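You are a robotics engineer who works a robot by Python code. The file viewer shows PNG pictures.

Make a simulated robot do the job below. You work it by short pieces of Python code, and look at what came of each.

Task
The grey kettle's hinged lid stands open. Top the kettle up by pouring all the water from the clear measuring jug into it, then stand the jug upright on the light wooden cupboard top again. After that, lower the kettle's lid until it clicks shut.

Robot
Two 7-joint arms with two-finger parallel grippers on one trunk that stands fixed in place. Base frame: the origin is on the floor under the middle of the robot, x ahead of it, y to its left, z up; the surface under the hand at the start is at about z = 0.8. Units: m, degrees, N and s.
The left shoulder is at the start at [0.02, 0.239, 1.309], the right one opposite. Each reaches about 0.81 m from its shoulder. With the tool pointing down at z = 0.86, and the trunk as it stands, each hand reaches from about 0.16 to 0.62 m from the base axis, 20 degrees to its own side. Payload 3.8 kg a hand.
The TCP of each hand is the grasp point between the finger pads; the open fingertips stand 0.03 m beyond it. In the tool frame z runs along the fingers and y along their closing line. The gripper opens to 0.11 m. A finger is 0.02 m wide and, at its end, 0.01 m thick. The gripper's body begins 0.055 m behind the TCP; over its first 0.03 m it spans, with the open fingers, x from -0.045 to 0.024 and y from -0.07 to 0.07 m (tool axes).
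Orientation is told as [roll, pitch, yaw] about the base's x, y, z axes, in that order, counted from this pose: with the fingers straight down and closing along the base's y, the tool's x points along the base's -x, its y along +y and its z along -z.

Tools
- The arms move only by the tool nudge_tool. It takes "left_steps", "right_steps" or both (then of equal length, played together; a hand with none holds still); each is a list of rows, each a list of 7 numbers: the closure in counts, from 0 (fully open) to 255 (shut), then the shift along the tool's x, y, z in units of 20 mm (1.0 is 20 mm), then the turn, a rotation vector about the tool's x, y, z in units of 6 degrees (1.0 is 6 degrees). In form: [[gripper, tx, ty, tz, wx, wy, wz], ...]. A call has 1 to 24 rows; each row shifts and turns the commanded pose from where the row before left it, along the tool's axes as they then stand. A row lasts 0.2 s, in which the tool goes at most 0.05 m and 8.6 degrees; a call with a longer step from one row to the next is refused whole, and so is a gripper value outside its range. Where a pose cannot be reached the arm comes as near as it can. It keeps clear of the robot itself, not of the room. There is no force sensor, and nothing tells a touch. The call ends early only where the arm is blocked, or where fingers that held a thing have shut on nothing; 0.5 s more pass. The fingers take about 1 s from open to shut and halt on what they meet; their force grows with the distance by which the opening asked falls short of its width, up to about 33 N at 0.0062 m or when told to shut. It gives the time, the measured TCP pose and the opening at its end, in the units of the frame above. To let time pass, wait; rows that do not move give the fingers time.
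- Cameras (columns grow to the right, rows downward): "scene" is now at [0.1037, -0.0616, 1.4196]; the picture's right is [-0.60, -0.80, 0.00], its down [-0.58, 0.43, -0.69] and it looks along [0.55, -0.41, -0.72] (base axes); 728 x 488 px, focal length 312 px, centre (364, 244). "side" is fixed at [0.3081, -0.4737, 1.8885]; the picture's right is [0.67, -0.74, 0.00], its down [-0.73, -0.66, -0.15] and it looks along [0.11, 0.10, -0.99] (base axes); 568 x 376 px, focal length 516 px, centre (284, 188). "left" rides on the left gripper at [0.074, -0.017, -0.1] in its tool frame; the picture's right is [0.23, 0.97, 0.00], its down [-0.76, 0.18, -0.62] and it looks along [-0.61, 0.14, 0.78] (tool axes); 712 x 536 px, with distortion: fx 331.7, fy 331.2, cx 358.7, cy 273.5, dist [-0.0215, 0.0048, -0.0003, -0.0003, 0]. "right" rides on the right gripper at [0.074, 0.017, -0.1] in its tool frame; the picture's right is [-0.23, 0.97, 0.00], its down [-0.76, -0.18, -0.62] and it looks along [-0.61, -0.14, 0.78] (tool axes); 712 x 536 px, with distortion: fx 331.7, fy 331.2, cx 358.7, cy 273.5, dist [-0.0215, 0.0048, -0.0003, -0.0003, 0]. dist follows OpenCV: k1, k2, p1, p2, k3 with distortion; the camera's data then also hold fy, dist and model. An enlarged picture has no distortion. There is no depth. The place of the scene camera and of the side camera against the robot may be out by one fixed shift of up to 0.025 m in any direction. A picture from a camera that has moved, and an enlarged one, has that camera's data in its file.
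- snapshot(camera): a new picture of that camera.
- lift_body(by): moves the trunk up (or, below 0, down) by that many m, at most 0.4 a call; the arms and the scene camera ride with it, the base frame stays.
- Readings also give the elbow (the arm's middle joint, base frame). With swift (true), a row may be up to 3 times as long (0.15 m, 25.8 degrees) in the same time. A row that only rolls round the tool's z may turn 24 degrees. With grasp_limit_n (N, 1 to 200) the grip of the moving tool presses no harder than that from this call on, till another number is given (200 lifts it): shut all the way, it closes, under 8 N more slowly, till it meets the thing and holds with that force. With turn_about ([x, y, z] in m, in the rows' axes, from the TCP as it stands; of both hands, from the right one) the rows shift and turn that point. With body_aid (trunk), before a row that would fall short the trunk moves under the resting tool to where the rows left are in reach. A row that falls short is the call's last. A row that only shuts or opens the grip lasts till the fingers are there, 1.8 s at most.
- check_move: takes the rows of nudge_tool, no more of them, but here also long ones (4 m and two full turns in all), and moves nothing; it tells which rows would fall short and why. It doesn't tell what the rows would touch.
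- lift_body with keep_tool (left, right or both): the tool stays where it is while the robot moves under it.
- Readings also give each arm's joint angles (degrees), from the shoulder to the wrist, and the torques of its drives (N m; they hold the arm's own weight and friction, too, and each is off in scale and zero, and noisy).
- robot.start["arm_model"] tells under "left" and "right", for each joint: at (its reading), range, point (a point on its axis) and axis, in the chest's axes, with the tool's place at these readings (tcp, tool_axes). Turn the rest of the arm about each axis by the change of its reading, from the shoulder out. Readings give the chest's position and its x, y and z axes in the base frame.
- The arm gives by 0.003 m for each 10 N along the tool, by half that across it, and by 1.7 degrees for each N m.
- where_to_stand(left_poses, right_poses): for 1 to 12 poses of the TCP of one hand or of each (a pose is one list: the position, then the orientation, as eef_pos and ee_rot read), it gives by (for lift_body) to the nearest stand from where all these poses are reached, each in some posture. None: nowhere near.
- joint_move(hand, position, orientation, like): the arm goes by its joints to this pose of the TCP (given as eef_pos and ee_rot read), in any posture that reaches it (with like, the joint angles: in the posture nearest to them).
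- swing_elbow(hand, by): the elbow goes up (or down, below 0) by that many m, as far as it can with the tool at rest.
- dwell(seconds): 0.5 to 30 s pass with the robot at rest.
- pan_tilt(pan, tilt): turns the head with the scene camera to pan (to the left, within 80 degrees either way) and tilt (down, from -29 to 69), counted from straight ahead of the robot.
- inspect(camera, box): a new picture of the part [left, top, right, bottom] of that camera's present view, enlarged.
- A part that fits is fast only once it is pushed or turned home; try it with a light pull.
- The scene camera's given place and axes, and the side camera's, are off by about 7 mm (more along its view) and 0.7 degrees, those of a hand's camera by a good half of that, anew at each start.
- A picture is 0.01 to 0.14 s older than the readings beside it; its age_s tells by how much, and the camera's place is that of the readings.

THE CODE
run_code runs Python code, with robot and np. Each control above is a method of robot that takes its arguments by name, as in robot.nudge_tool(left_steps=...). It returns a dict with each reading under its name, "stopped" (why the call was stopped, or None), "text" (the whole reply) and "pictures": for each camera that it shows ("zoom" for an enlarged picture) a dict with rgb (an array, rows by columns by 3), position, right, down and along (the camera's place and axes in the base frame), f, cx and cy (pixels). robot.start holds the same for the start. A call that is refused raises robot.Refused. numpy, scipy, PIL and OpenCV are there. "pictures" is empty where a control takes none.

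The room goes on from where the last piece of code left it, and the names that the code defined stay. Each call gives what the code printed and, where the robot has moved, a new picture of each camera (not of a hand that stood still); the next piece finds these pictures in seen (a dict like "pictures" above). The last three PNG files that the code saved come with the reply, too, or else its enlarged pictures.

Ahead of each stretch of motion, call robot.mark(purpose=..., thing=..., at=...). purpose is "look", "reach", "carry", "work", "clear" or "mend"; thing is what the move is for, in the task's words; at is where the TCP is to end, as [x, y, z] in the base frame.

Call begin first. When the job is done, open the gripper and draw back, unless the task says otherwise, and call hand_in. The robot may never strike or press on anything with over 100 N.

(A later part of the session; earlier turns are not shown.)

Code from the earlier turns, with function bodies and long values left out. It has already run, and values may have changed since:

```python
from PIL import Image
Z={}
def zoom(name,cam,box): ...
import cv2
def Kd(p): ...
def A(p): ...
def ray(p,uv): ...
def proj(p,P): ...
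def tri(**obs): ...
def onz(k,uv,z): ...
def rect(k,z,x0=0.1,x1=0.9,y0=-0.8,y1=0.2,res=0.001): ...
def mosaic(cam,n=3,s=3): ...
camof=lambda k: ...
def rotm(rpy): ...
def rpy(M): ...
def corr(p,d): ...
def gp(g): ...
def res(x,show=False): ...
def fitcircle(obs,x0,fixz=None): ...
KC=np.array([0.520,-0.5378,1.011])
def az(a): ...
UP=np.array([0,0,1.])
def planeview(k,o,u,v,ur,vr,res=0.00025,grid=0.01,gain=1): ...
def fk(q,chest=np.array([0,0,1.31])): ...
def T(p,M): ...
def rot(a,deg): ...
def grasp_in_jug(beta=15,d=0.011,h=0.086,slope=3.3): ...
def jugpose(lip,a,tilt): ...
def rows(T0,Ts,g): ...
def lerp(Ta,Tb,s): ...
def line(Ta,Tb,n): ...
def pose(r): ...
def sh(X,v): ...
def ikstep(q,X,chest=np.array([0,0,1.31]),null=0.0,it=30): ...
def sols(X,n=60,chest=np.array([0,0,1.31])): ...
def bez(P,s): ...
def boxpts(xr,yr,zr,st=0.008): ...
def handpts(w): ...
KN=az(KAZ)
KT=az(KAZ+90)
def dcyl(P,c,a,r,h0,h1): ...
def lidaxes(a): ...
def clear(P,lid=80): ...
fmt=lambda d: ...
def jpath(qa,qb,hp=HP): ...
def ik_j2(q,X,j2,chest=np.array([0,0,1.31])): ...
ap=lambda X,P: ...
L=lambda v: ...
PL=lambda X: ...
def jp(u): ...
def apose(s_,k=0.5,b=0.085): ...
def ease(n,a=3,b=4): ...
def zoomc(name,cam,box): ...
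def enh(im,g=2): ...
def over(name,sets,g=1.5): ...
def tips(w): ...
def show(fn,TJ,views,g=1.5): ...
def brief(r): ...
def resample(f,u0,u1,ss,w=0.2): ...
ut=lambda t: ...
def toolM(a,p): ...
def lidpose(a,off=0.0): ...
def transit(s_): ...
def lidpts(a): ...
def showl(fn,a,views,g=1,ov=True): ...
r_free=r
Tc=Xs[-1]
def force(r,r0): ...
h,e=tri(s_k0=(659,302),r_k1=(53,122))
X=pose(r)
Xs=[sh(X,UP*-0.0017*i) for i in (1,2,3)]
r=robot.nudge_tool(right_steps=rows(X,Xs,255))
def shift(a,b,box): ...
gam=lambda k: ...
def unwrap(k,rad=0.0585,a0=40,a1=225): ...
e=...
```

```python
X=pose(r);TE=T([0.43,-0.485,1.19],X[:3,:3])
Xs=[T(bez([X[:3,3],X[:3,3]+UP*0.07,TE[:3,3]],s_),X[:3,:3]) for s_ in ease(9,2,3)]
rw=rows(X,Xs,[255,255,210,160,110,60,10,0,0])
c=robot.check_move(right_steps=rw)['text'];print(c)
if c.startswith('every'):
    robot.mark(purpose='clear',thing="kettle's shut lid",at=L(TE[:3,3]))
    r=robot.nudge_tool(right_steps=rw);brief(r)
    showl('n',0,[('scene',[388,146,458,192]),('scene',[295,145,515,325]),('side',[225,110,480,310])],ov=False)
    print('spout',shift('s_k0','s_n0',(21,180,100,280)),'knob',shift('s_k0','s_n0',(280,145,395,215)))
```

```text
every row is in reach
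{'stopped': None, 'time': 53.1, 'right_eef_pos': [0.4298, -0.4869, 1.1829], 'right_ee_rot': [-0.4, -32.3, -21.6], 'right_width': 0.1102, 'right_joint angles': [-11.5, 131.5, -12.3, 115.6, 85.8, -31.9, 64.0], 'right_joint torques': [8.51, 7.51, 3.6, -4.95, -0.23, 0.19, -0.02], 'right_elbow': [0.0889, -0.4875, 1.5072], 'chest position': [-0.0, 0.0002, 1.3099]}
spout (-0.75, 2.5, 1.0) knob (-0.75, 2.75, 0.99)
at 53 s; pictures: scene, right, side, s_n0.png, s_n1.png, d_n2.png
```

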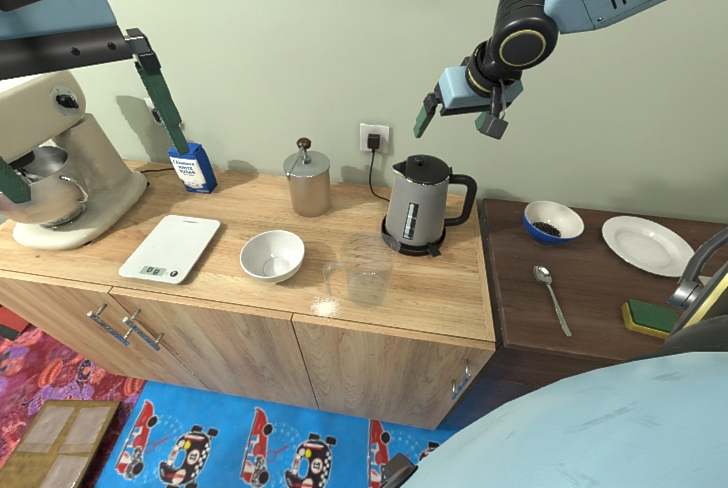

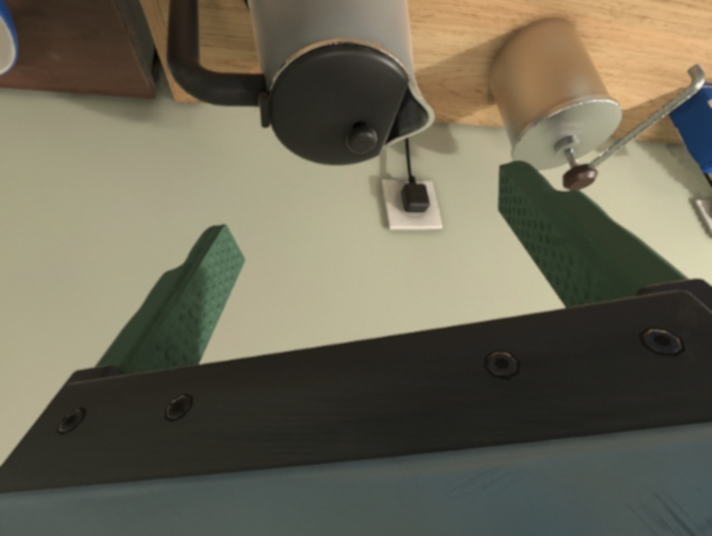

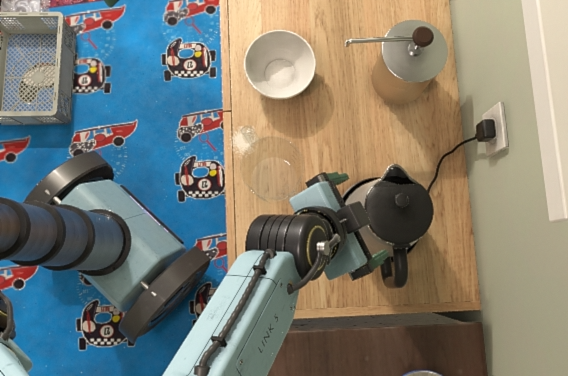

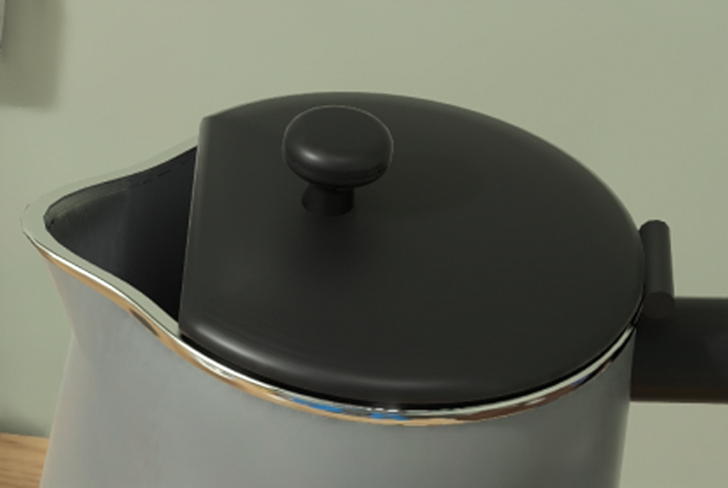

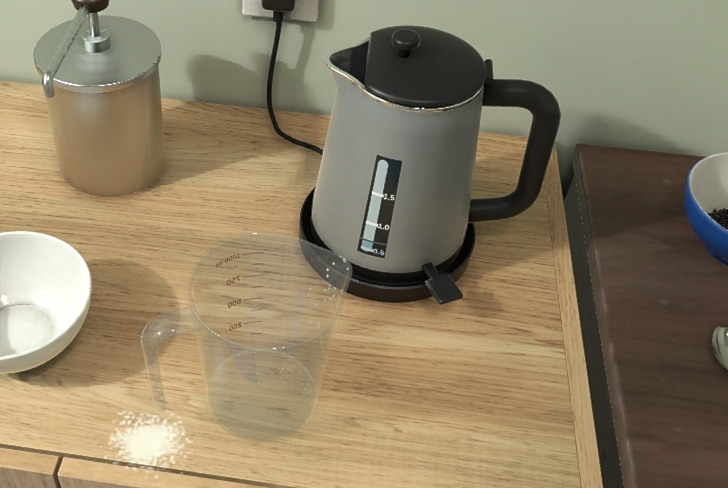

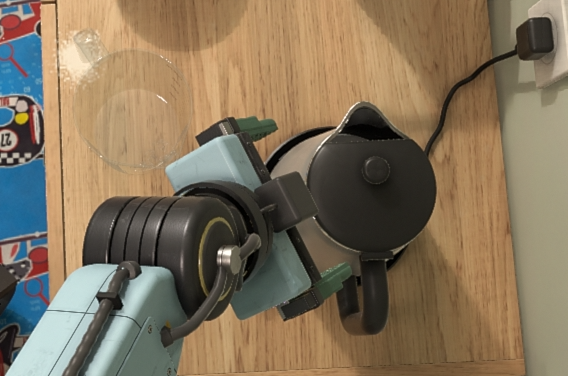

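Request:
hand_in()

```text
Handed in.
```

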